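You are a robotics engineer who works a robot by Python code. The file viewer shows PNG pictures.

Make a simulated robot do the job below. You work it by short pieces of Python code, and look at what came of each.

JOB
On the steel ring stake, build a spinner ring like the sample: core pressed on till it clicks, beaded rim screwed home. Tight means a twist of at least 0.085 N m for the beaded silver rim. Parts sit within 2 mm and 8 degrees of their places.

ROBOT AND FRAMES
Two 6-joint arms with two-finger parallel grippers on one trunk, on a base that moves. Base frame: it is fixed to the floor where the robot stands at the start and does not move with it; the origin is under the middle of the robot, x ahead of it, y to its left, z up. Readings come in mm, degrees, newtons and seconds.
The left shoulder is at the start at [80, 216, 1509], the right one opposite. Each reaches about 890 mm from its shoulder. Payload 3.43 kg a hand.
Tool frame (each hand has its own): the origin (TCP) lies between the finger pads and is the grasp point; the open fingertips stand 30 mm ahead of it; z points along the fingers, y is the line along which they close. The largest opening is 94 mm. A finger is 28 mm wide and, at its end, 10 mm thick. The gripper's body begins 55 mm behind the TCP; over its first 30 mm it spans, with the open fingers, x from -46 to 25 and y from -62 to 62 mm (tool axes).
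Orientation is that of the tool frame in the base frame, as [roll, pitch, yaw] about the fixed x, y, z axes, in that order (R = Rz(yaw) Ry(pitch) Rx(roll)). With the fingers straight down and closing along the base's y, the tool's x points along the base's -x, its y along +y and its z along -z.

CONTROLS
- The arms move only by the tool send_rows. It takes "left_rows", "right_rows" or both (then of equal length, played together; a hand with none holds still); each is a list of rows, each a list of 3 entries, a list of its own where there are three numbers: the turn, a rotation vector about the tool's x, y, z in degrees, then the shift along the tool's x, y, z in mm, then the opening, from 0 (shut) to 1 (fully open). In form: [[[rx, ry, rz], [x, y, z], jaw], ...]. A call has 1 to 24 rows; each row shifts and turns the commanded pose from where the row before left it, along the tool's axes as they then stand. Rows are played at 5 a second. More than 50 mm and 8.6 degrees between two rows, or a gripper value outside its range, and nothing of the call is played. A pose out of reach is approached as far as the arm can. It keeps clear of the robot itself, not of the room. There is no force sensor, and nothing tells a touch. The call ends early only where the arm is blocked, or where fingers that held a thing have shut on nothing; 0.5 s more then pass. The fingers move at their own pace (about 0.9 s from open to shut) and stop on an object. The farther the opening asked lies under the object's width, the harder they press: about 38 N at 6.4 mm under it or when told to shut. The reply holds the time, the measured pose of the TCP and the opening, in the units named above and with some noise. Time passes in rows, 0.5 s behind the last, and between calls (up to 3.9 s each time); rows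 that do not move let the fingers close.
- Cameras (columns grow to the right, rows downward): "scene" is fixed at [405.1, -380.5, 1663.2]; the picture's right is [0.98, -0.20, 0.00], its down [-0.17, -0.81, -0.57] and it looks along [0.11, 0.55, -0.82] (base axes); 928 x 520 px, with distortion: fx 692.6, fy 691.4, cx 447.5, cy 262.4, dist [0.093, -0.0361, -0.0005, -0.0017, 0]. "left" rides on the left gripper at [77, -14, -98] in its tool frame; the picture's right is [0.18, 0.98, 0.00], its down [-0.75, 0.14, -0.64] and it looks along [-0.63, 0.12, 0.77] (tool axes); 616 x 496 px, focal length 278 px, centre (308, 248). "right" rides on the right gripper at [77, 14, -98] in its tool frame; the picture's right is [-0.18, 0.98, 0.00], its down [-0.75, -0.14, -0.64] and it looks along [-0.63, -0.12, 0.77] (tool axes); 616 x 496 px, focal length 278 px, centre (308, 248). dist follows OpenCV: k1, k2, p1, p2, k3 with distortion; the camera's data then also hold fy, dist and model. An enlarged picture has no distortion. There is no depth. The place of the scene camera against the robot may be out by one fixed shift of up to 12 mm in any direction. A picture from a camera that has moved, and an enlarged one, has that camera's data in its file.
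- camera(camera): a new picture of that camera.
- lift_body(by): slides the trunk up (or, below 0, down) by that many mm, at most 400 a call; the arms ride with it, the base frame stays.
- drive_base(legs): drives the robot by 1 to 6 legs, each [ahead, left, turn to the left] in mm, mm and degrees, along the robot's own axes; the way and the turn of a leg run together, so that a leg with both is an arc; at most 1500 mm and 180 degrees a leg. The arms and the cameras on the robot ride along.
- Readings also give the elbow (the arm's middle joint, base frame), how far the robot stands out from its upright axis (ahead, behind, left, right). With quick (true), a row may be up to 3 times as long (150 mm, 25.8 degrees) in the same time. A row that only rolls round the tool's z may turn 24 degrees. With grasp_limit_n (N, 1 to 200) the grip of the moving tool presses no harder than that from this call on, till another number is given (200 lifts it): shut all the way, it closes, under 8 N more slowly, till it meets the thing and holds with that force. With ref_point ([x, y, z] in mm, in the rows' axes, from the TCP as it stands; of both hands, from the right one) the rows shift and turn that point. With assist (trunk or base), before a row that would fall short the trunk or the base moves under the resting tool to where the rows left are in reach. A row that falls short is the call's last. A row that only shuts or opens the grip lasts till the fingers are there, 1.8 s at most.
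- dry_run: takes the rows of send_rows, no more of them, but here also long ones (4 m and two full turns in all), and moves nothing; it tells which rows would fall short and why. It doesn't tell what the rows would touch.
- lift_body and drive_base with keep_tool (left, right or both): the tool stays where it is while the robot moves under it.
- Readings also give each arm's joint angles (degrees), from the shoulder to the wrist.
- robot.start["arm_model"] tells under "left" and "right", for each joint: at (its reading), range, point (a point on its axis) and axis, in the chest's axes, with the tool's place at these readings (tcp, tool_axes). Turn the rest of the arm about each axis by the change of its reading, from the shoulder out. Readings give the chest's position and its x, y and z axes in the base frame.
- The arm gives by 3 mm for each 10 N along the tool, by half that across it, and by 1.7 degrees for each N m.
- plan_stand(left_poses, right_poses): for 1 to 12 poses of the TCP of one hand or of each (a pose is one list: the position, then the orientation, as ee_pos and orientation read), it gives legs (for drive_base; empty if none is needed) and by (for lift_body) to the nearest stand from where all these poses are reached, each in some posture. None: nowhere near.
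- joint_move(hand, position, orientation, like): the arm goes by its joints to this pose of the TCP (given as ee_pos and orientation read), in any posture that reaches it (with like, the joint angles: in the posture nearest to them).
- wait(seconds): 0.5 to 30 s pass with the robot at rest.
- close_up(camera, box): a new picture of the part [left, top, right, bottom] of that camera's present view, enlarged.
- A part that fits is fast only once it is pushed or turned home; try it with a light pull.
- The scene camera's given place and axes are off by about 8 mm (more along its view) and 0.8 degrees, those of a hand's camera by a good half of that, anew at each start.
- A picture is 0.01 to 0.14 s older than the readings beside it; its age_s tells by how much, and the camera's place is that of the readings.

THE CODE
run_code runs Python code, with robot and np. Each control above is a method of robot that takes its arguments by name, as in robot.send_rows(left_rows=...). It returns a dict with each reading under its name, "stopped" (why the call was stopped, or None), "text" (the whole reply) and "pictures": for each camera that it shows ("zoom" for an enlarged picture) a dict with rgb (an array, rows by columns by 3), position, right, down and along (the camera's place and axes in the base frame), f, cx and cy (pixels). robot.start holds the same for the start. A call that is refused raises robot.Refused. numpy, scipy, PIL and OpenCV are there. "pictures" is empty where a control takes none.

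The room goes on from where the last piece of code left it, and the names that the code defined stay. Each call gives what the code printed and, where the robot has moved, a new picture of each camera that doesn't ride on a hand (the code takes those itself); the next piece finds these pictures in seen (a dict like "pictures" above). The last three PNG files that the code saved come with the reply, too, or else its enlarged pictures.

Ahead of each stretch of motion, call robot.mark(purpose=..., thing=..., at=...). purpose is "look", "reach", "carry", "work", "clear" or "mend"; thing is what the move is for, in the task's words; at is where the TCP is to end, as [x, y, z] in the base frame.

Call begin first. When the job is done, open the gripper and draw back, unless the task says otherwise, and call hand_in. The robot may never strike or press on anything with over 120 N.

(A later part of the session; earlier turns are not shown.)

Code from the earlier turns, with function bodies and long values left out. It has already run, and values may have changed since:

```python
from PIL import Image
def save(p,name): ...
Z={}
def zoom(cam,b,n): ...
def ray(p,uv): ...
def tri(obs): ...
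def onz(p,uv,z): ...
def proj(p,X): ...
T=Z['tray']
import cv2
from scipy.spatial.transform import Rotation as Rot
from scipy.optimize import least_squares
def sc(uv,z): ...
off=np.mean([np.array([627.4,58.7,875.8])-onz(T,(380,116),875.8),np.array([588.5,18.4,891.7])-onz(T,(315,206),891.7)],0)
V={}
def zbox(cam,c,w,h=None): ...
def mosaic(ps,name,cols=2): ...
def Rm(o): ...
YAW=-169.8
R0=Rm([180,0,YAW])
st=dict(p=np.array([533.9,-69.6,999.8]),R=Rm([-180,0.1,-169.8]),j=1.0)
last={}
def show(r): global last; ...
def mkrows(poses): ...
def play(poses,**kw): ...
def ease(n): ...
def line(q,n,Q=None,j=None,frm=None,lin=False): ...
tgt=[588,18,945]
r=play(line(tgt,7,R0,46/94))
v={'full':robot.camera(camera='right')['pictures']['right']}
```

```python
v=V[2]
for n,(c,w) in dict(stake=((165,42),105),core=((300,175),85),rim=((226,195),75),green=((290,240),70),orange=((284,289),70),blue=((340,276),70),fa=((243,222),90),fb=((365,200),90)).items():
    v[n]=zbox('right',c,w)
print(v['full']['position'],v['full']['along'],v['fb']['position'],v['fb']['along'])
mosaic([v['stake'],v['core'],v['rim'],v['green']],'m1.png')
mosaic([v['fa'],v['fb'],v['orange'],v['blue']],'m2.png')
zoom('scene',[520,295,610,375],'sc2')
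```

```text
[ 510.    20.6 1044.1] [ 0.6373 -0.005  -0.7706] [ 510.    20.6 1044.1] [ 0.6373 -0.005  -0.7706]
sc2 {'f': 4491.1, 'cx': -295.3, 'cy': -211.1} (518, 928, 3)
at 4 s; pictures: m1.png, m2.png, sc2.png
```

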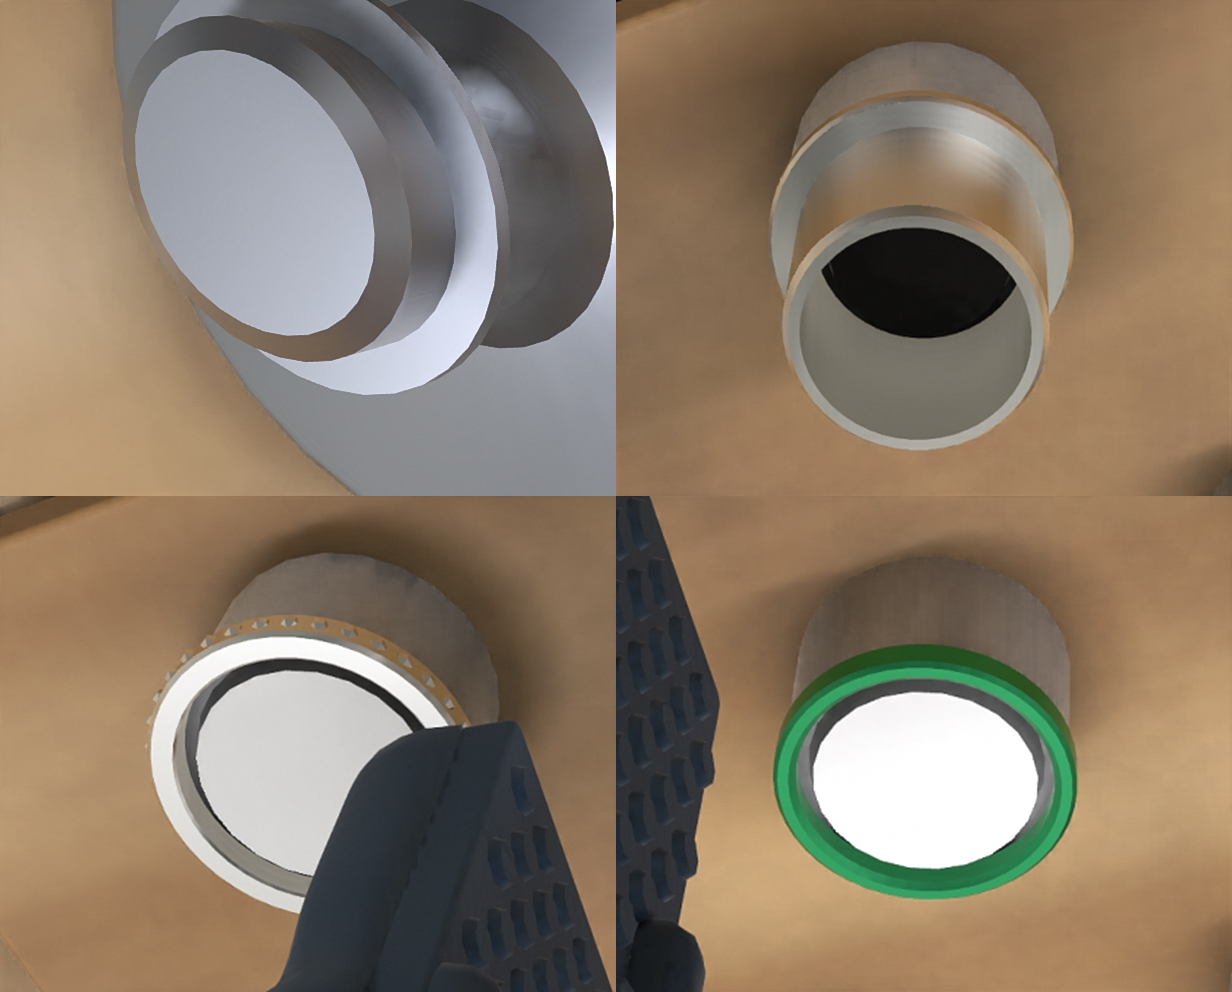

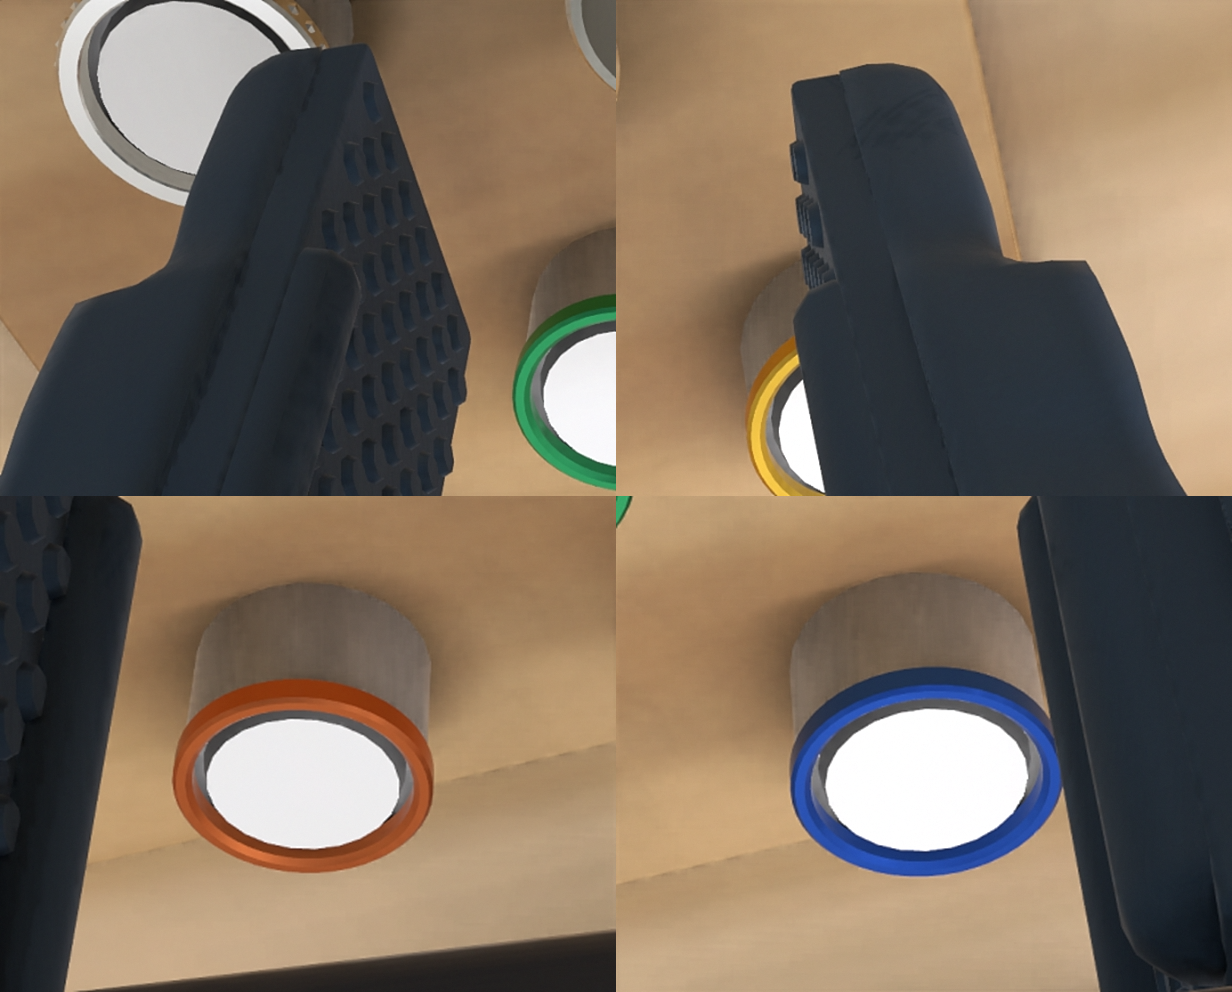

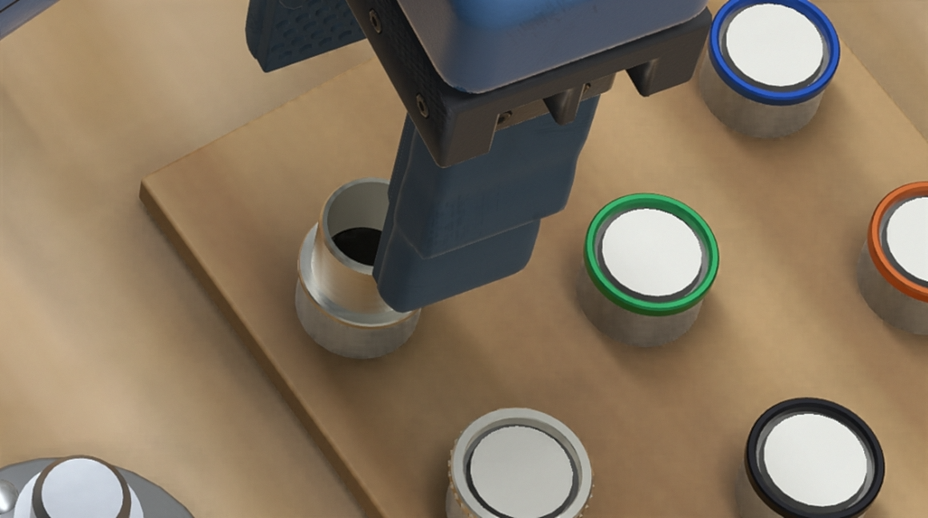

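```python
from scipy.ndimage import map_coordinates,gaussian_filter
def ell_pts(e,n=180):
    (cx,cy),(a,b),ang=e;t=np.linspace(0,2*np.pi,n,endpoint=False);c,s=np.cos(np.radians(ang)),np.sin(np.radians(ang))
    x=a/2*np.cos(t);y=b/2*np.sin(t);return np.c_[cx+c*x-s*y,cy+s*x+c*y]
def snap(p,pts,search=4,minmag=2.0):
    im=gaussian_filter(p['rgb'].astype(float),(1,1,0))
    tg=np.roll(pts,-1,0)-np.roll(pts,1,0);nr=np.c_[tg[:,1],-tg[:,0]];nr/=np.linalg.norm(nr,axis=1)[:,None]
    s=np.arange(-search-0.5,search+0.51,0.25)
    X=pts[:,None,:]+nr[:,None,:]*s[None,:,None]
    prof=np.stack([map_coordinates(im[...,k],[X[...,1]-0.5,X[...,0]-0.5],order=3,mode='nearest') for k in range(3)],-1)
    g=np.linalg.norm(np.gradient(prof,0.25,axis=1),axis=2)
    k=g.argmax(1);m=g.max(1);H,W=im.shape[:2]
    Q=X[np.arange(len(pts)),k]
    ok=(k>0)&(k<len(s)-1)&(m>minmag)&(Q[:,0]>3)&(Q[:,0]<W-3)&(Q[:,1]>3)&(Q[:,1]<H-3)
    return Q,ok
def ell_dist(e,Q):
    E=ell_pts(e,3000);return np.sqrt(((Q[:,None]-E[None])**2).sum(2).min(1))
def edge(p,pts,search=4):
    e=cv2.fitEllipse(np.array(pts,np.float32))
    for sr in (search,2.5):
        Q,ok=snap(p,ell_pts(e),sr);Q=Q[ok];k=np.ones(len(Q),bool)
        for it in range(4):
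            e=cv2.fitEllipse(Q[k].astype(np.float32));d=ell_dist(e,Q);k=d<max(1.2,2.5*np.median(d))
    return Q[k]
def disc(p,seed,tol=22):
    im=cv2.GaussianBlur(p['rgb'],(0,0),1).astype(int);c=im[int(seed[1]),int(seed[0])]
    m=(np.abs(im-c).max(2)<tol).astype(np.uint8);m=cv2.morphologyEx(m,cv2.MORPH_OPEN,np.ones((5,5)))
    n,lab=cv2.connectedComponents(m);m=(lab==lab[int(seed[1]),int(seed[0])]).astype(np.uint8)
    cs=max(cv2.findContours(m,cv2.RETR_EXTERNAL,cv2.CHAIN_APPROX_NONE)[0],key=len)[:,0]+0.5
    return edge(p,cs,3)
def drawpts(p,Qs):
    im=p['rgb'].copy()
    for i,Q in enumerate(Qs):
        for q in Q:
            if np.all(np.abs(q)<3000): cv2.circle(im,(int(q[0]),int(q[1])),1,[(255,0,0),(0,255,0),(255,0,255),(0,255,255),(255,255,0)][i%5],-1)
    return im
OBS=[] # (view, pic, circle name, pts)
def add(vn,pn,cn,Q): OBS.append((vn,V[vn][pn],cn,Q))
add(1,'stake','stake',edge(V[1]['stake'],[(350,251),(429,330),(335,431),(254,350),(283,280),(404,400)]))
add(2,'stake','stake',disc(V[2]['stake'],(255,190),18))
for vn,pn,seed in [(1,'rim',(310,290)),(1,'green',(320,283)),(1,'black',(318,283)),(1,'orange',(308,280)),(2,'green',(310,283)),(2,'orange',(303,288)),(2,'blue',(310,283))]:
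    add(vn,pn,'p_'+pn,disc(V[vn][pn],seed,14))
add(2,'core','core_in',edge(V[2]['core'],[(300,228),(416,335),(302,440),(184,335),(217,260),(385,262)]))
mosaic([drawpts(o[1],[o[3]]) for o in OBS],'m1.png',4)
print([(o[0],o[2],len(o[3])) for o in OBS])
```

```text
[(1, 'stake', 178), (2, 'stake', 180), (1, 'p_rim', 180), (1, 'p_green', 180), (1, 'p_black', 180), (1, 'p_orange', 180), (2, 'p_green', 180), (2, 'p_orange', 180), (2, 'p_blue', 180), (2, 'core_in', 179)]
at 4 s; pictures: none, as the robot has not moved
```

```python
def Rcam(p):
    M=np.c_[p['right'],p['down'],p['along']];u,_,vt=np.linalg.svd(M);return u@vt
# nominal mount
al=np.array([-77,-14,0.]);al/=np.linalg.norm(al);al=al*np.sin(np.radians(40))+np.array([0,0,np.cos(np.radians(40))])
ri=np.cross(al,[0,0,1]);ri/=np.linalg.norm(ri)
print(Rm([-180,0.1,-179.9]).T@Rcam(Z['right0']),Rm([180,-.4,-170]).T@Rcam(V[2]['full']),Rm([-180,0.1,-169.8]).T@Rcam(V[1]['full']),sep='\n')
print(Rm([180,-.4,-170]).T@(V[2]['full']['position']-[588.9,19.9,944.5]),Rm([-180,0.1,-169.8]).T@(V[1]['full']['position']-[533.9,-69.6,999.8]),Rm([-180,0.1,-179.9]).T@(Z['right0']['position']-[417.3,-196.6,999.8]))
```

```text
[[-1.86845949e-01 -7.54889758e-01 -6.28673241e-01]
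 [ 9.82389194e-01 -1.43413536e-01 -1.19766560e-01]
 [ 2.50296843e-04 -6.39979695e-01  7.68391780e-01]]
[[-0.18170883 -0.75327859 -0.63210226]
 [ 0.98335114 -0.14021637 -0.11558509]
 [-0.00156331 -0.64258131  0.76621591]]
[[-0.18438189 -0.75419385 -0.63023405]
 [ 0.98285403 -0.14222276 -0.11734838]
 [-0.0011302  -0.641065    0.76748576]]
[ 78.27322095  14.39020665 -99.05596819] [ 79.38030011  14.71983374 -97.6386934 ] [ 78.50410899  14.53733541 -97.83716446]
at 4 s; pictures: none, as the robot has not moved
```

```python
for i in range(3):
    r=robot.wait(seconds=0.5);p=zbox('right',(300,175),85)
    Q=edge(p,[(300,228),(416,335),(302,440),(184,335),(217,260),(385,262)],8)
    print(r['time'],r['right_ee_pos'],r['right_orientation'],r['right_opening'],r['left_ee_pos'],r['chest position'],p['position'],p['along'],p['right'],np.round(cv2.fitEllipse(Q.astype(np.float32))[0],2))
print(np.round(cv2.fitEllipse(OBS[-1][3].astype(np.float32))[0],2))
```

```text
4.3 [589.0, 19.9, 944.4] [180.0, -0.4, -170.0] 45.0 [597.2, 441.1, 1087.7] [91.1, 52.0, 1508.2] [ 510.1   20.6 1044. ] [ 0.6371 -0.0051 -0.7707] [8.3e-03 1.0e+00 2.0e-04] [299.47 332.86]
4.8 [589.1, 19.9, 944.4] [180.0, -0.4, -170.0] 45.0 [597.3, 441.2, 1087.6] [91.2, 52.1, 1508.2] [ 510.2   20.7 1044. ] [ 0.6371 -0.0052 -0.7708] [8.2e-03 1.0e+00 1.0e-04] [298.96 332.68]
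5.3 [589.1, 19.9, 944.4] [180.0, -0.4, -170.0] 45.0 [597.3, 441.2, 1087.6] [91.2, 52.1, 1508.2] [ 510.2   20.7 1044. ] [ 0.6371 -0.0051 -0.7707] [8.2e-03 1.0e+00 1.0e-04] [298.98 332.51]
[299.62 333.83]
at 5 s; pictures: scene, 044_zoom.png, 046_zoom.png, 048_zoom.png
```

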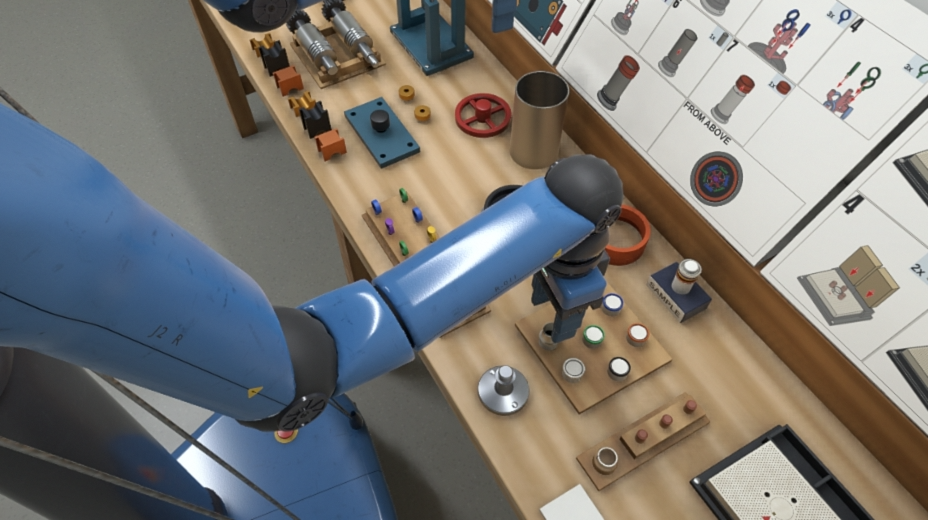

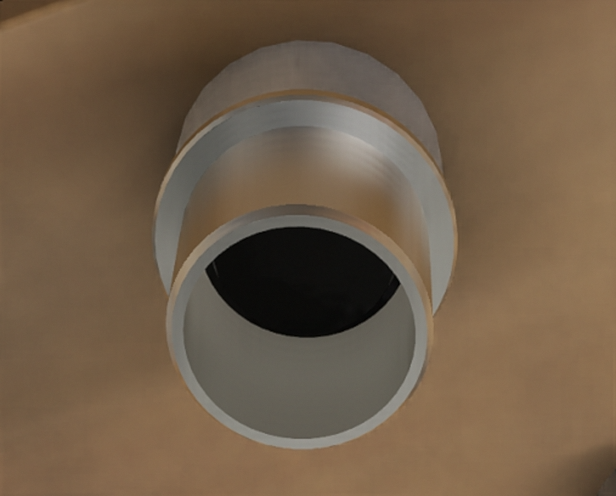

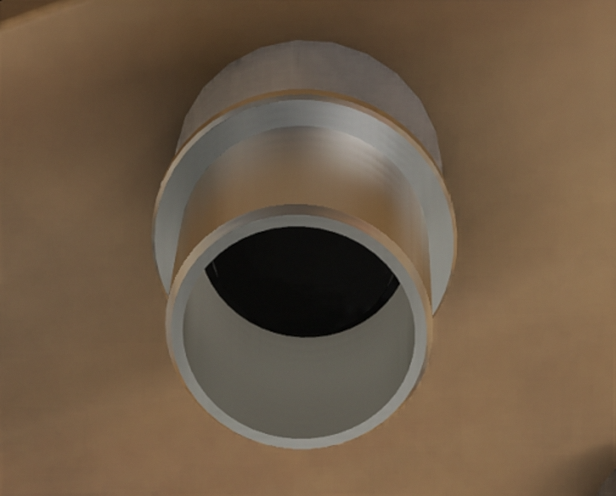

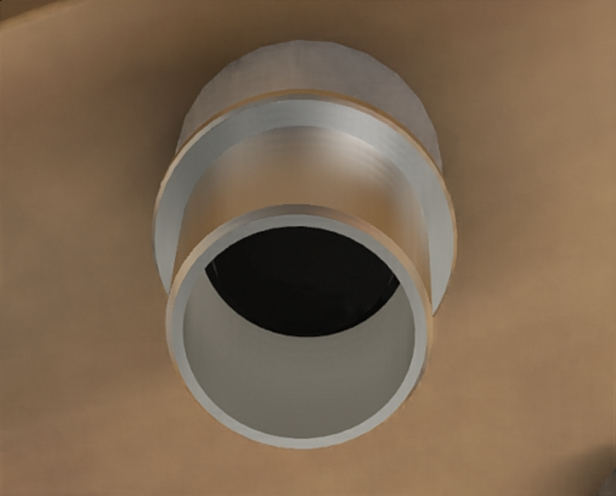

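```python
CAL=dict(w=np.zeros(3),t=np.zeros(3))
DV={}
def cam(p,w=None,t=None,dv=None):
    w=CAL['w'] if w is None else w;t=CAL['t'] if t is None else t
    Rn=Rcam(p);R=Rn@Rot.from_rotvec(np.radians(w)).as_matrix();o=p['position']+Rn@t
    if dv is not None: o=o+dv[:3];R=Rot.from_rotvec(np.radians(dv[3:])).as_matrix()@R
    return dict(position=o,right=R[:,0],down=R[:,1],along=R[:,2],f=p['f'],cx=p['cx'],cy=p['cy'],rgb=p['rgb'])
def back(c,Q,z):
    Q=np.atleast_2d(np.array(Q,float))
    d=c['along']+np.outer((Q[:,0]-c['cx'])/c['f'],c['right'])+np.outer((Q[:,1]-c['cy'])/c['f'],c['down'])
    return c['position']+d*((z-c['position'][2])/d[:,2])[:,None]
def cres(c,Q,C):
    X=back(c,Q,C[2]);return np.hypot(X[:,0]-C[0],X[:,1]-C[1])-C[3]
def circ_z(c,Q,z):
    X=back(c,Q,z);m=X.mean(0)
    s=least_squares(lambda a:cres(c,Q,[a[0],a[1],z,a[2]]),[m[0],m[1],10],loss='soft_l1',f_scale=0.1);return np.array([s.x[0],s.x[1],z,s.x[2]]),s.fun.std()
def circ_r(c,Q,r,z0=890):
    m=back(c,Q,z0).mean(0)
    s=least_squares(lambda a:cres(c,Q,[*a,r]),m,loss='soft_l1',f_scale=0.1);return np.r_[s.x,r],s.fun.std()
C={}
def BA(sp=0.02,sr=0.005,verbose=True,fit_t=False,loose={}):
    names=sorted({o[2] for o in OBS});views=sorted({o[0] for o in OBS})
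    for o in OBS:
        if o[2] not in C: C[o[2]]=circ_z(cam(o[1]),o[3],{'stake':910,'core_in':892}.get(o[2],876))[0]
    x0=np.r_[CAL['w'],CAL['t'],np.concatenate([C[n] for n in names]),np.zeros(6*len(views))]
    def un(x):
        return x[:3],x[3:6],{n:x[6+4*i:10+4*i] for i,n in enumerate(names)},{v:x[6+4*len(names)+6*i:12+4*len(names)+6*i] for i,v in enumerate(views)}
    def f(x):
        w,t,c,dv=un(x);res=[w/0.5,(t-x0[3:6])/(3 if fit_t else 0.001)]
        for o in OBS: res.append(cres(cam(o[1],w,t,dv[o[0]]),o[3][::3],c[o[2]])/0.08)
        for v in views: res.append(dv[v]/np.r_[[sp]*3,[sr]*3]/loose.get(v,1))
        ps=[n for n in names if n.startswith('p_')]
        for n in ps[1:]: res.append((c[n][2:]-c[ps[0]][2:])/[0.02,0.05])
        for i,n in enumerate(names): res.append([(c[n][2]-x0[8+4*i])/20])
        return np.concatenate(res)
    s=least_squares(f,x0);w,t,c,dv=un(s.x);CAL['w']=w;CAL['t']=t;C.update(c);DV.update(dv)
    cov=np.linalg.inv(s.jac.T@s.jac);sd=np.sqrt(np.diag(cov))
    if verbose:
        print('cost',round(s.cost,1),len(s.fun),'w',w.round(3),sd[:3].round(3),'t',t.round(2),sd[3:6].round(2))
        for i,n in enumerate(names): print(n,c[n].round(2),sd[6+4*i:10+4*i].round(2))
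        for v in views: print(v,dv[v].round(3))
BA();BA(0.5,0.1)
```

```text
cost 142.5 633 w [0.232 0.011 1.031] [0.044 0.022 0.042] t [0. 0. 0.] [0. 0. 0.]
core_in [580.2   15.7  906.15   8.65] [ 9.7   0.68 19.05  1.19]
p_black [657.16 -43.53 878.54   9.72] [0.19 0.1  0.17 0.01]
p_blue [682.16  46.31 878.54   9.79] [0.15 0.1  0.17 0.01]
p_green [641.74   6.07 878.53   9.73] [0.14 0.1  0.17 0.01]
p_orange [697.49  -3.37 878.54   9.75] [0.2  0.11 0.17 0.01]
p_rim [601.58 -34.11 878.54   9.69] [0.14 0.1  0.17 0.01]
stake [512.92 -35.66 910.15   7.39] [0.13 0.09 0.07 0.01]
1 [ 0.011  0.017  0.039  0.004 -0.014 -0.002]
2 [-0.011 -0.017 -0.039 -0.004  0.014  0.002]
cost 36.2 633 w [ 0.54  -0.33   0.299] [0.088 0.212 0.25 ] t [0. 0. 0.] [0. 0. 0.]
core_in [577.39  14.18 908.32   8.44] [ 9.97  1.15 19.84  1.24]
p_black [656.03 -44.77 877.98   9.67] [1.24 1.03 1.31 0.06]
p_blue [679.13  44.66 877.98   9.67] [1.4  1.27 1.31 0.07]
p_green [639.88   4.48 877.99   9.67] [1.12 0.98 1.31 0.06]
p_orange [695.27  -4.61 877.98   9.67] [1.47 1.24 1.31 0.06]
p_rim [600.59 -35.67 877.98   9.66] [0.89 0.76 1.31 0.06]
stake [511.97 -37.47 910.67   7.37] [0.44 0.43 1.04 0.05]
1 [ 0.455  0.277  0.625  0.024 -0.022  0.002]
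2 [-0.455 -0.277 -0.625 -0.026  0.044 -0.019]
at 5 s; pictures: none, as the robot has not moved
```

```python
V['S']={k:Z[k] for k in ['tray','stake','core','rim','orange','sc1','sc2','sample2']}
for n,uv in dict(yellow=(380,116),green=(462,221),blue=(528,110),orange=(615,215),black=(550,332),rim=(393,338)).items():
    add('S','tray','p_'+n,disc(T,uv,16))
add('S','stake','stake',edge(Z['stake'],[(470,117),(517,160),(470,202),(424,158),(437,130),(503,189)]))
add('S','core','core_in',edge(Z['core'],[(472,143),(576,232),(487,313),(382,220),(410,165),(550,290)]))
EE={1:([533.9,-69.6,999.8],[-180,0.1,-169.8]),2:([588.9,19.9,944.5],[180,-.4,-170])}
def mount_nom():
    ts=[Rm(EE[k][1]).T@(V[k]['full']['position']-EE[k][0]) for k in EE]+[Rm([-180,0.1,-179.9]).T@(Z['right0']['position']-[417.3,-196.6,999.8])]
    Rs=[Rm(EE[k][1]).T@Rcam(V[k]['full']) for k in EE]+[Rm([-180,0.1,-179.9]).T@Rcam(Z['right0'])]
    return np.mean(ts,0),Rot.from_matrix(Rs).mean().as_matrix(),np.std(ts,0)
def prior_dv(k):
    if k not in EE: return np.zeros(6)
    tm,Rmn,_=mount_nom();p=V[k]['full'];Re=Rm(EE[k][1])
    return 0.5*np.r_[EE[k][0]+Re@tm-p['position'],Rot.from_matrix(Re@Rmn@Rcam(p).T).as_rotvec(degrees=True)]
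def BA(sp=0.4,sr=0.08,verbose=True):
    names=sorted({o[2] for o in OBS});views=sorted({o[0] for o in OBS},key=str)
    for o in OBS:
        if o[2] not in C: C[o[2]]=circ_z(cam(o[1],dv=DV.get(o[0])),o[3],Z0.get(o[2],878))[0]
    pr={v:prior_dv(v) for v in views}
    x0=np.r_[CAL['w'],np.concatenate([C[n] for n in names]),np.concatenate([DV.get(v,pr[v]) for v in views])]
    def un(x):
        return x[:3],{n:x[3+4*i:7+4*i] for i,n in enumerate(names)},{v:x[3+4*len(names)+6*i:9+4*len(names)+6*i] for i,v in enumerate(views)}
    def f(x):
        w,c,dv=un(x);res=[w/0.4]
        for o in OBS: res.append(cres(cam(o[1],w,None,dv[o[0]]),o[3][::3],c[o[2]])/(0.2 if o[0]=='S' else 0.1))
        for v in views: res.append((dv[v]-pr[v])/(np.r_[[sp]*3,[sr]*3] if v!='S' else np.r_[[12]*3,[1]*3]))
        ps=[n for n in names if n.startswith('p_')]
        for n in ps[1:]: res.append((c[n][2:]-c[ps[0]][2:])/[0.02,0.02])
        for i,n in enumerate(names): res.append([(c[n][2]-x0[5+4*i])/20])
        return np.concatenate(res)
    s=least_squares(f,x0,x_scale='jac');w,c,dv=un(s.x);CAL['w']=w;C.update(c);DV.update(dv)
    cov=np.linalg.inv(s.jac.T@s.jac);sd=np.sqrt(np.diag(cov))
    if verbose:
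        print('cost',round(s.cost,1),len(s.fun),'w',w.round(3),sd[:3].round(3))
        for i,n in enumerate(names): print(n,c[n].round(2),sd[3+4*i:7+4*i].round(2))
        for v in views: print(v,dv[v].round(2),(dv[v]-pr[v]).round(2))
np.set_printoptions(suppress=True,linewidth=160)
Z0={};DV['S']=np.r_[off,0,0,0];C['core_in']=np.array([586,14,895,9.3])
BA()
def cv(k,n): return cam(V[k][n],dv=DV[k])
def crop(p,c,h=40,s=7,gain=2.5):
    x,y=int(c[0]),int(c[1]);im=np.pad(p['rgb'],((h,h),(h,h),(0,0)))[y:y+2*h,x:x+2*h]
    im=cv2.resize(np.clip(im*float(gain),0,255).astype(np.uint8),None,fx=s,fy=s,interpolation=cv2.INTER_CUBIC)
    cv2.drawMarker(im,(int((c[0]-x+h)*s),int((c[1]-y+h)*s)),(255,0,0),cv2.MARKER_CROSS,14,1);return im
mosaic([crop(V[1]['fa'],(346,78),s=5),crop(V[1]['fa'],(480,362),s=5),crop(V[1]['fb'],(213,92),s=5),crop(V[2]['fa'],(366,45),s=5),crop(V[2]['fa'],(470,338),s=5),crop(V[2]['fb'],(178,83),s=5),crop(Z['sc2'],(266,72),20,10),crop(V[1]['fb'],(205,420),s=5)],'m3.png',3)
```

```text
cost 87.9 1106 w [ 0.489 -0.16   0.133] [0.071 0.163 0.194]
core_in [584.38  13.94 894.38   9.31] [0.6  0.57 0.88 0.05]
p_black [656.19 -44.09 878.05   9.68] [0.92 0.8  0.97 0.05]
p_blue [679.    45.37 878.05   9.68] [1.04 0.96 0.97 0.05]
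p_green [639.86   5.08 878.05   9.67] [0.83 0.76 0.97 0.05]
p_orange [695.28  -3.81 878.05   9.67] [1.09 0.95 0.97 0.05]
p_rim [600.7  -35.23 878.05   9.67] [0.67 0.6  0.97 0.05]
p_yellow [623.59  54.22 878.05   9.69] [0.81 0.79 0.97 0.05]
stake [512.16 -37.31 910.61   7.37] [0.35 0.36 0.8  0.04]
1 [ 0.68  0.21  0.57  0.    0.01 -0.02] [ 0.34  0.23  0.3   0.01  0.02 -0.03]
2 [-0.55 -0.2  -0.73 -0.03  0.06 -0.05] [-0.31 -0.24 -0.29 -0.01  0.01  0.02]
S [-21.87   8.04  -3.79  -0.55   0.6    0.11] [-21.87   8.04  -3.79  -0.55   0.6    0.11]
at 5 s; pictures: m3.png
```

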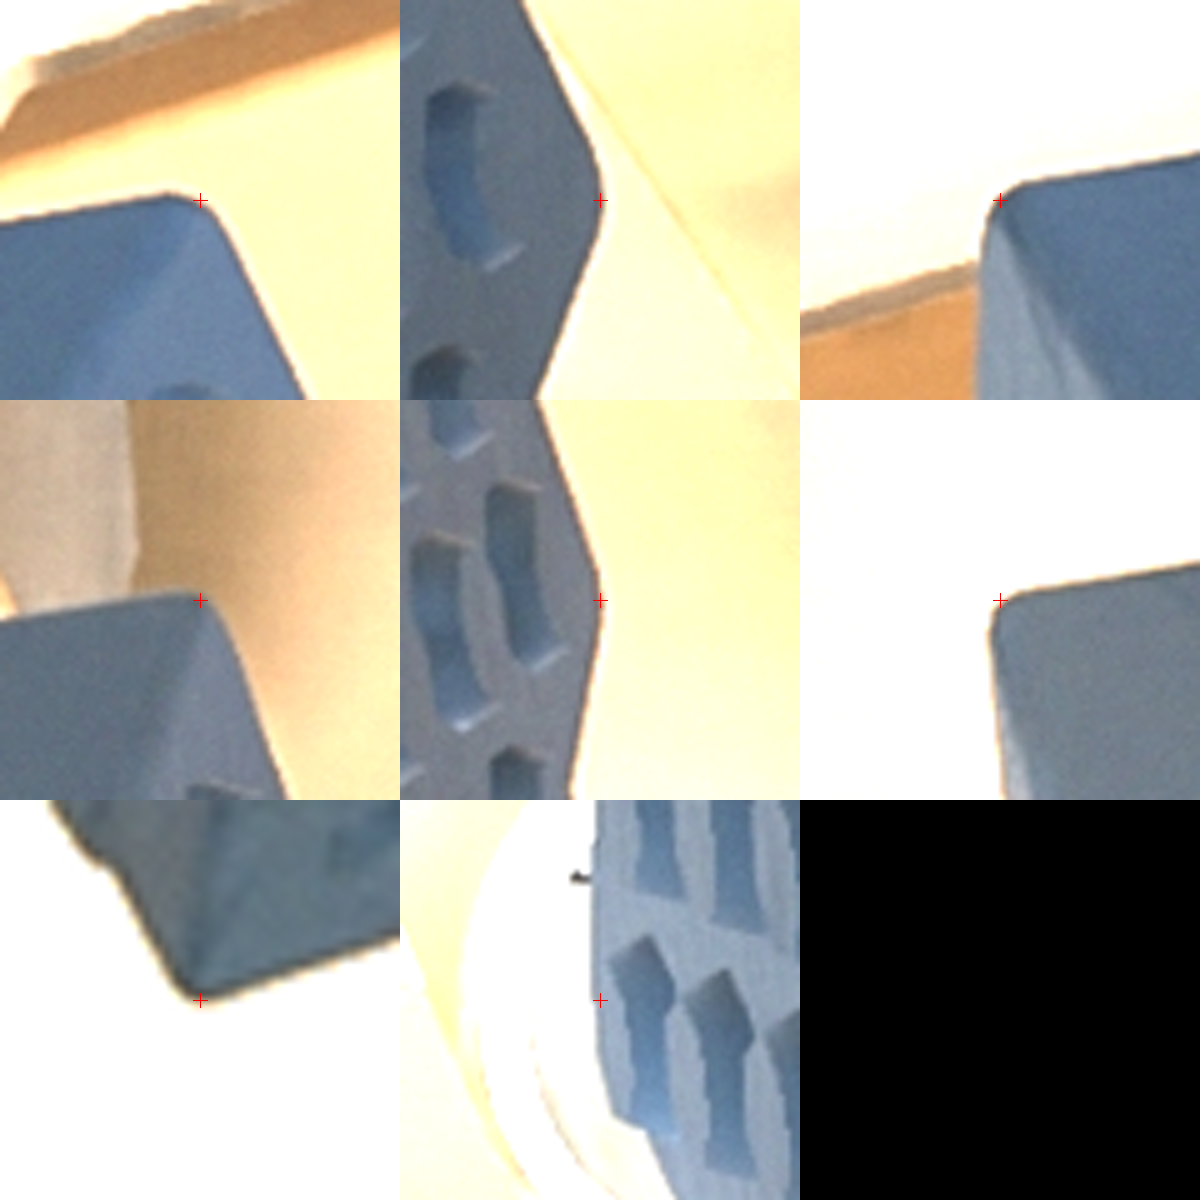

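```python
FO=[(V[1]['fa'],(346.5,75.5),1,-1,93.7),(V[1]['fa'],(481.5,360),-1,-1,93.7),(V[1]['fb'],(210,90),1,1,93.7),
    (V[2]['fa'],(368,42.5),1,-1,45.0),(V[2]['fa'],(471,337),-1,-1,45.0),(V[2]['fb'],(176,82.5),1,1,45.0)]
def Rmount(): return mount_nom()[1]@Rot.from_rotvec(np.radians(CAL['w'])).as_matrix()
def tcam(p,t=None,R=None):
    R=Rmount() if R is None else R
    return dict(position=np.array(TM if t is None else t),right=R[:,0],down=R[:,1],along=R[:,2],f=p['f'],cx=p['cx'],cy=p['cy'],rgb=p['rgb'])
def fingcal():
    global TM
    R=Rmount()
    def f(x): return np.concatenate([proj(tcam(p,x[:3],R),[sx*x[3],sy*(o/2+x[4]),30])-uv for p,uv,sx,sy,o in FO])
    s=least_squares(f,[77,14,-98,13,0.5]);print(s.x.round(2),s.fun.round(1));TM=s.x[:3];return s.x
fx=fingcal();print(mount_nom()[0])
def tcp_of(c):
    R=np.c_[c['right'],c['down'],c['along']]@Rmount().T
    return c['position']-R@TM,R
for k in (1,2):
    p,R=tcp_of(cv(k,'full'));print(k,p.round(2),(p-EE[k][0]).round(2),Rot.from_matrix(R).as_euler('xyz',degrees=True).round(2))
p,R=tcp_of(cv(2,'full'))
X=tri([(cv(2,'fb'),(176,82.5)),(cv('S','sc2'),(265,73))]);print(X,R.T@(X[0]-p))
# profiles about known axes: radius & height from a circle on the axis
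def circ_ax(c,Q,xy,z0=890):
    s=least_squares(lambda a:cres(c,Q,[xy[0],xy[1],a[0],a[1]]),[z0,11]);return s.x.round(2),s.fun.round(2)
c=cv(2,'core');a=C['core_in']
print('core top outer',circ_ax(c,[(300,216),(426,335),(302,450),(174,335)],a))
print('core chamfer bottom',circ_ax(c,[(300,205),(433,325),(167,325)],a))
print('core tube foot',circ_ax(c,[(305,128),(430,240),(179,240)],a))
print('flange top',circ_ax(c,[(305,98),(453,238),(157,238)],a))
print('flange bottom',circ_ax(c,[(305,90),(458,235),(154,235)],a))
print('post foot',circ_ax(c,[(308,41),(441,160),(180,145)],a))
c=cv(2,'stake');a=C['stake']
print('stake chamfer bottom',circ_ax(c,[(235,15),(411,220),(315,362),(360,92)],a,905))
print('stake pin foot',circ_ax(c,[(456,215),(432,305),(430,125)],a,900))
print('collar',circ_ax(c,[(497,245),(375,394),(465,115),(440,375)],a,900))
c=cv(2,'green');a=C['p_green']
print('green top',circ_ax(c,[(309,177),(448,285),(312,392),(171,285)],a,880))
print('green low',circ_ax(c,[(310,148),(461,272),(158,272)],a,880))
print('green post foot',circ_ax(c,[(318,60),(453,165),(181,165)],a,880))
```

```text
[ 73.28  16.55 -94.38  13.46   0.88] [ 0.5  3.6  0.9  0.1  0.  -3.2 -0.6  1.7  0.2 -0.6 -0.9 -1.3]
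[ 78.71921002  14.54912526 -98.17727535]
1 [ 528.86  -72.28 1003.59] [-5.04 -2.68  3.79] [ 179.98    0.08 -169.83]
2 [583.92  16.86 948.54] [-4.98 -3.04  4.04] [ 180.     -0.36 -169.9 ]
(array([566.6,  37.6, 918.6]), [0.1, 0.1]) [13.22709784 23.45617184 30.02171338]
core top outer (array([894.37,  10.2 ]), array([ 0.07, -0.04,  0.08, -0.11]))
core chamfer bottom (array([893.37,  10.73]), array([-0.  ,  0.01, -0.01]))
core tube foot (array([878.06,  10.88]), array([-0.  ,  0.01, -0.01]))
flange top (array([876.67,  12.89]), array([-0.  ,  0.01, -0.01]))
flange bottom (array([875.88,  13.28]), array([-0.01,  0.08, -0.07]))
post foot (array([861.13,  12.24]), array([-0.  ,  0.07, -0.07]))
stake chamfer bottom (array([908.27,   9.12]), array([ 0.02, -0.12, -0.04,  0.13]))
stake pin foot (array([896.15,   8.16]), array([-0.15, -0.02,  0.17]))
collar (array([899.53,  11.92]), array([-0.03, -0.02,  0.02,  0.03]))
green top (array([878.24,  11.85]), array([-0.07,  0.07, -0.06,  0.06]))
green low (array([876.05,  13.16]), array([ 0.02, -0.13,  0.1 ]))
green post foot (array([861.58,  12.45]), array([ 0.03, -0.14,  0.11]))
at 5 s; pictures: none, as the robot has not moved
```

```python
FX=np.array([13.46,0.88])
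def BA(sp=0.4,sr=0.08,verbose=True):
    global TM,FX
    names=sorted({o[2] for o in OBS});views=sorted({o[0] for o in OBS},key=str)
    for o in OBS:
        if o[2] not in C: C[o[2]]=circ_z(cam(o[1],dv=DV.get(o[0])),o[3],Z0.get(o[2],874))[0]
    pr={v:prior_dv(v) for v in views};tm,Rmn,_=mount_nom();N=8
    x0=np.r_[CAL['w'],CAL['t'],FX,np.concatenate([C[n] for n in names]),np.concatenate([DV.get(v,pr[v]) for v in views])]
    def un(x):
        return x[:3],x[3:6],x[6:8],{n:x[N+4*i:N+4+4*i] for i,n in enumerate(names)},{v:x[N+4*len(names)+6*i:N+6+4*len(names)+6*i] for i,v in enumerate(views)}
    def f(x):
        w,t,fx,c,dv=un(x);res=[w/0.4,t/5]
        R=Rmn@Rot.from_rotvec(np.radians(w)).as_matrix()
        for p,uv,sx,sy,o in FO: res.append((proj(tcam(p,tm+Rmn@t,R),[sx*fx[0],sy*(o/2+fx[1]),30])-uv)/1.2)
        for o in OBS: res.append(cres(cam(o[1],w,t,dv[o[0]]),o[3][::3],c[o[2]])/(0.2 if o[0]=='S' else 0.1))
        for v in views: res.append((dv[v]-pr[v])/(np.r_[[sp]*3,[sr]*3] if v!='S' else np.r_[[12]*3,[1]*3]))
        ps=[n for n in names if n.startswith('p_')]
        for n in ps[1:]: res.append((c[n][2:]-c[ps[0]][2:])/[0.02,0.02])
        for i,n in enumerate(names): res.append([(c[n][2]-x0[N+2+4*i])/30])
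        return np.concatenate(res)
    s=least_squares(f,x0,x_scale='jac');w,t,FX,c,dv=un(s.x);CAL['w']=w;CAL['t']=t;C.update(c);DV.update(dv);TM=tm+Rmn@t
    cov=np.linalg.inv(s.jac.T@s.jac);sd=np.sqrt(np.diag(cov))
    if verbose:
        print('cost',round(s.cost,1),len(s.fun),'w',w.round(3),sd[:3].round(3),'TM',TM.round(2),sd[3:6].round(2),FX.round(2))
        for i,n in enumerate(names): print(n,c[n].round(2),sd[N+4*i:N+4+4*i].round(2))
        for v in views: print(v,dv[v].round(2),(dv[v]-pr[v]).round(2))
BA()
def tilt(R): return Rot.from_matrix(R@R0.T).as_rotvec(degrees=True).round(2)
p,R=tcp_of(cv(2,'full'));p=p+[0.15,0.05,-0.1];print(p,tilt(R))
# stud rows on pad
tc=tcam(V[1]['fa'])
for uv in [(456,372),(452,340),(430,385),(428,352),(343,150),(341,115)]:
    o,d=ray(tc,uv);print(uv,(o+d*(-93.7/2-0.4-o[1])/d[1]).round(1))
E=dict(p=p-st['p'],R=R@st['R'].T)
des=np.r_[C['core_in'][:2],C['core_in'][2]-15.4+30];print(des,E['p'])
robot.mark(purpose='reach',thing='ring core',at=des.round(1).tolist())
r=play(line(des-E['p'],5,E['R'].T@R0,36/94))
def view(k):
    V[k]={'full':robot.camera(camera='right')['pictures']['right']};EE[k]=(last['right_ee_pos'],last['right_orientation']);DV[k]=prior_dv(k);CMD[k]=(st['p'].copy(),st['R'].copy(),last['right_opening'],last['right_joint angles'])
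    save(V[k]['full'],f'r{k}.png');return V[k]
CMD={}
view(3);
```

```text
cost 89.4 1121 w [ 0.485  0.02  -0.089] [0.07  0.089 0.056] TM [ 73.5   16.21 -94.44] [0.24 0.2  0.44] [13.57  0.87]
core_in [589.04  16.98 890.64   9.31] [0.63 0.38 0.96 0.05]
p_black [661.13 -40.69 874.32   9.68] [0.93 0.38 1.04 0.05]
p_blue [683.51  48.87 874.31   9.68] [1.04 0.53 1.04 0.05]
p_green [644.57   8.39 874.32   9.67] [0.86 0.39 1.04 0.05]
p_orange [700.03  -0.23 874.32   9.67] [1.11 0.42 1.04 0.05]
p_rim [605.6  -32.11 874.32   9.67] [0.69 0.34 1.04 0.05]
p_yellow [628.06  57.45 874.32   9.69] [0.8  0.53 1.04 0.05]
stake [517.07 -34.61 906.88   7.37] [0.41 0.33 0.89 0.04]
1 [ 0.88  0.09  0.54 -0.    0.01 -0.03] [ 0.54  0.11  0.27  0.01  0.01 -0.04]
2 [-0.75 -0.08 -0.7  -0.03  0.06 -0.06] [-0.52 -0.12 -0.26 -0.01  0.01  0.01]
S [-18.42   8.46  -1.87  -0.5    0.86   0.31] [-18.42   8.46  -1.87  -0.5    0.86   0.31]
[588.84390724  19.94419889 944.63707159] [-0.05  0.35 -0.11]
(456, 372) [-10.4 -47.2  24.3]
(452, 340) [ -8.4 -47.2  26. ]
(430, 385) [ -8.  -47.2  19.7]
(428, 352) [ -6.3 -47.2  21.7]
(343, 150) [ 11.  -47.2  23.7]
(341, 115) [ 12.7 -47.2  25.7]
[589.04305803  16.97995146 905.24344573] [ 0.84390724  1.94419889 -0.36292841]
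t 6.7 pos [589.6, 16.9, 907.4] ori [179.8, 0.2, -169.9] open 36.0 | meas-cmd [1.4  1.86 1.79] [ 0.18  0.19 -0.21] stopped None j [-12.8, 9.7, 0.0, 78.8, 0.2, -88.2, 12.8] trunk [-840.0, 0.0]
at 7 s; pictures: scene, r3.png
```

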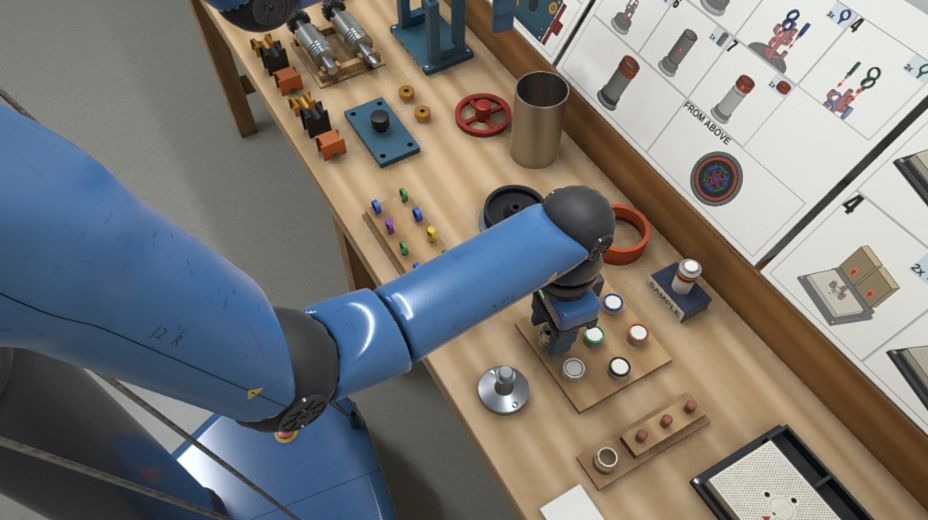

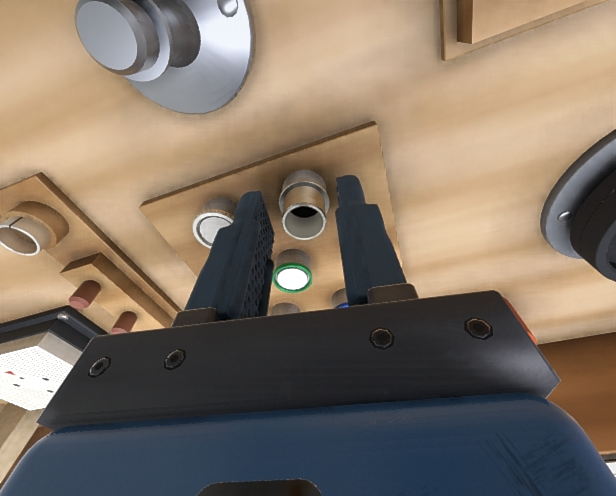

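```python
def cpts(Cc,n=90):
    t=np.linspace(0,2*np.pi,n,endpoint=False);return np.c_[Cc[0]+Cc[3]*np.cos(t),Cc[1]+Cc[3]*np.sin(t),np.full(n,Cc[2])]
def zoomon(k,n,X,rad,wmin=70):
    c=cv(k,'full');uv=proj(c,cpts([*X[:3],rad]));lo,hi=uv.min(0),uv.max(0)
    V[k][n]=zbox('right',(lo+hi)/2,max(wmin,hi[0]-lo[0],(hi[1]-lo[1])*616/496));return V[k][n]
def adddisc(k,n,cn=None,tol=14):
    cn=cn or 'p_'+n;p=zoomon(k,n,C[cn],C[cn][3]*1.9);Q=disc(p,proj(cv(k,n),C[cn][:3]),tol)
    a,s=circ_z(cv(k,n),Q,C[cn][2]);ok=s<0.12 and abs(a[3]-C[cn][3])<0.3 and len(Q)>120
    print(n,len(Q),(a-C[cn]).round(2),round(s,3),ok)
    if ok: add(k,n,cn,Q)
    return drawpts(p,[Q])
ims=[adddisc(3,'green'),adddisc(3,'stake','stake',18)]
p=zoomon(3,'core',C['core_in'][:3]-[0,0,8],22);ims.append(drawpts(p,[proj(cv(3,'core'),cpts(C['core_in']))]))
mosaic(ims,'m4.png')
```

```text
green 180 [ 0.33  0.36  0.   -0.01] 0.028 True
stake 60 [0.65 0.17 0.   0.16] 0.169 False
at 7 s; pictures: m4.png
```

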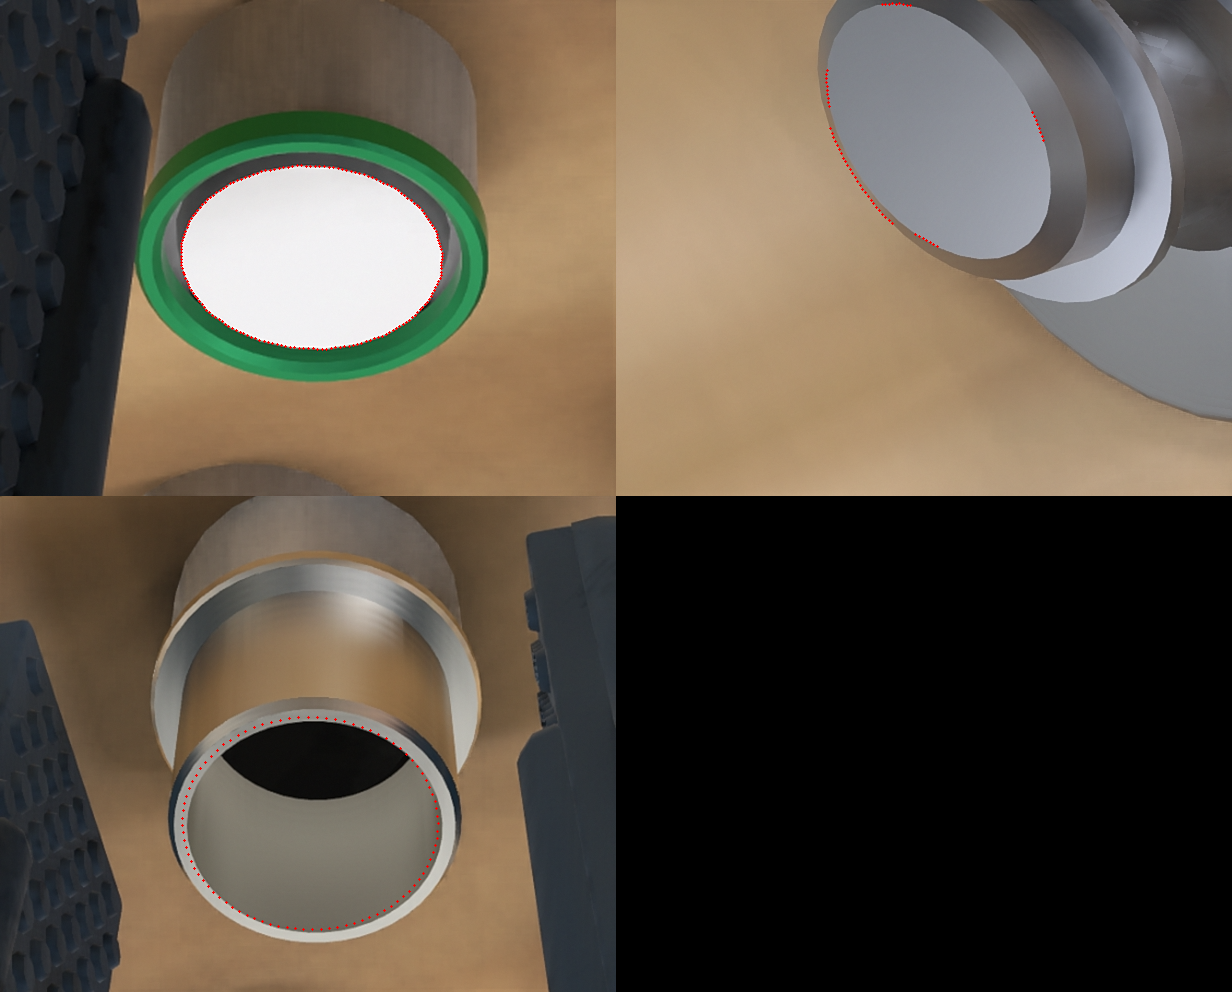

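```python
add(3,'stake','stake',edge(V[3]['stake'],[(282,4),(211,90),(434,185),(365,259),(260,190),(385,62)]))
add(3,'core','core_in',edge(V[3]['core'],[(315,225),(442,330),(315,433),(187,328),(222,258),(410,260)]))
BA()
def where(k):
    p,R=tcp_of(cv(k,'full'));E['p']=p-CMD[k][0];E['R']=R@CMD[k][1].T
    print('view',k,'tcp',p.round(2),'tilt',tilt(R),'true-cmd',E['p'].round(2),'true-read',(p-EE[k][0]).round(2));return p,R
p,R=where(3);print('core top in tool',(R.T@(C['core_in'][:3]-p)).round(2))
mosaic([drawpts(o[1],[o[3]]) for o in OBS[-2:]],'m5.png')
```

```text
cost 93.4 1307 w [ 0.494  0.024 -0.057] [0.062 0.082 0.055] TM [ 73.48  16.2  -94.44] [0.22 0.18 0.44] [13.57  0.87]
core_in [589.4   17.2  890.53   9.33] [0.5  0.28 0.74 0.04]
p_black [661.59 -40.56 874.22   9.69] [0.74 0.33 0.8  0.04]
p_blue [684.    49.15 874.21   9.69] [0.82 0.39 0.8  0.04]
p_green [645.     8.6  874.22   9.68] [0.68 0.3  0.8  0.04]
p_orange [700.55  -0.03 874.22   9.69] [0.87 0.34 0.8  0.04]
p_rim [605.97 -31.97 874.22   9.68] [0.55 0.29 0.8  0.04]
p_yellow [628.46  57.73 874.22   9.7 ] [0.63 0.39 0.8  0.04]
stake [517.31 -34.49 906.82   7.38] [0.35 0.29 0.68 0.03]
1 [ 0.91  0.04  0.42 -0.02 -0.01 -0.01] [ 0.61  0.12  0.31  0.   -0.   -0.02]
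2 [-0.65  0.04 -0.87 -0.05  0.05 -0.04] [-0.36  0.05 -0.28 -0.02 -0.    0.03]
3 [-0.09 -0.02  0.44  0.05  0.03 -0.07] [-0.23 -0.18 -0.03  0.02  0.03 -0.04]
S [-18.55   8.37  -0.91  -0.5    0.84   0.34] [-18.55   8.37  -0.91  -0.5    0.84   0.34]
view 3 tcp [589.19  16.55 906.87] tilt [ 0.23 -0.14 -0.1 ] true-cmd [0.99 1.51 1.26] true-read [-0.41 -0.35 -0.53]
core top in tool [-0.27  0.55 16.34]
at 7 s; pictures: m5.png
```

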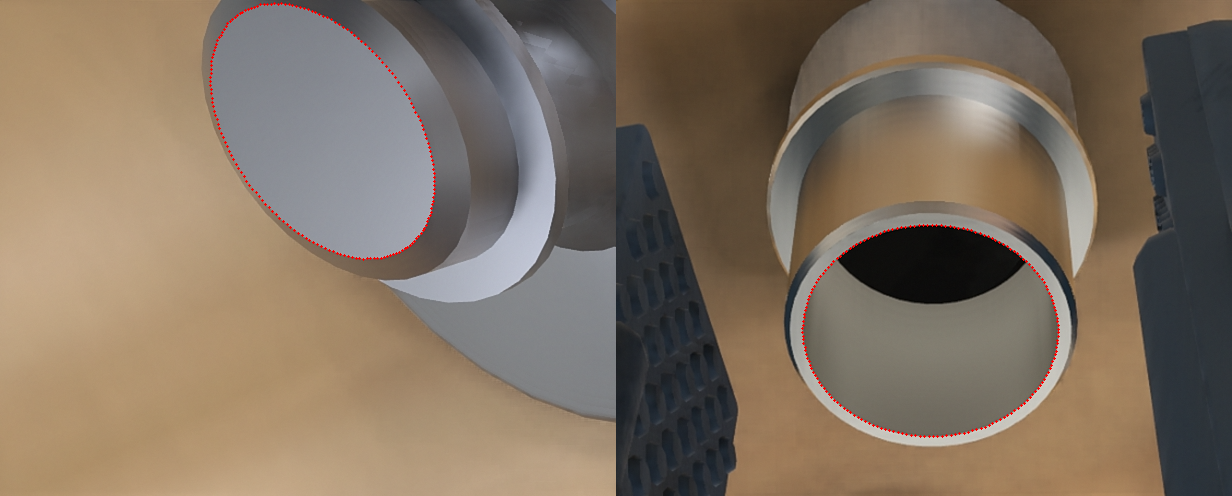

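```python
def arc(q,n,top,Q=None,j=None,frm=None,up=6,dn=5):
    """rise from here, cross over at height top, sink to q; one flowing curve"""
    p,R,j0=frm or (st['p'],st['R'],st['j']);q=np.array(q,float);Q=R if Q is None else Q;j=j0 if j is None else j
    Dh=np.linalg.norm(q[:2]-p[:2]);h1=top-p[2];h2=top-q[2];up=min(up,h1*.6);dn=min(dn,h2*.6)
    a=min(Dh*.4,max(h1-up,15));b=min(Dh*.4,max(h2-dn,15));t=np.linspace(0,np.pi/2,40)
    pl=np.vstack([[0,p[2]],np.c_[a*(1-np.cos(t)),p[2]+up+(h1-up)*np.sin(t)],np.c_[Dh-b+b*np.sin(t),q[2]+dn+(h2-dn)*np.cos(t)],[Dh,q[2]]])
    L=np.r_[0,np.cumsum(np.linalg.norm(np.diff(pl,axis=0),axis=1))];rv=Rot.from_matrix(R.T@Q).as_rotvec();out=[]
    for s in ease(n):
        h=np.interp(s*L[-1],L,pl[:,0])/Dh;z=np.interp(s*L[-1],L,pl[:,1])
        out.append((np.r_[p[:2]+(q[:2]-p[:2])*h,z],R@Rot.from_rotvec(rv*h).as_matrix(),j0+(j-j0)*h))
    return out
robot.mark(purpose='reach',thing='ring core',at=[589.4,17.2,906])
r=play([(st['p']+[0.1,0.5,-0.8],st['R'],0.0)],grasp_limit_n=32)
if 17<r['right_opening']<24:
    des=np.r_[C['stake'][:2],C['stake'][2]+35+4.5]
    robot.mark(purpose='carry',thing='ring core',at=des.round(1).tolist())
    r=play(arc(des-E['p'],11,des[2]+8,E['R'].T@R0))
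    view(4)
    zoomon(4,'core',C['stake'][:3]+[0,0,8],26);save(V[4]['core'],'c4.png')
    zoom('scene',[470,330,550,410],'sc4')
```

```text
t 7.9 pos [587.5, 16.2, 905.4] ori [179.8, 0.2, -169.9] open 20.2 | meas-cmd [-0.8   0.66  0.59] [ 0.18  0.19 -0.21] stopped None j [-12.8, 9.7, 0.0, 78.4, 0.2, -87.9, 12.9] trunk [-840.0, 0.0]
t 10.5 pos [515.7, -35.6, 946.4] ori [-179.7, 0.1, -169.9] open 20.2 | meas-cmd [-0.61  0.4   1.34] [-0.1   0.06 -0.32] stopped None j [-9.7, -4.4, 0.0, 102.2, -0.2, -97.7, 9.7] trunk [-840.0, 0.0]
sc4 {'f': 4504.8, 'cx': 58.1, 'cy': -439.5} (518, 928, 3)
at 11 s; pictures: scene, r4.png, c4.png, sc4.png
```

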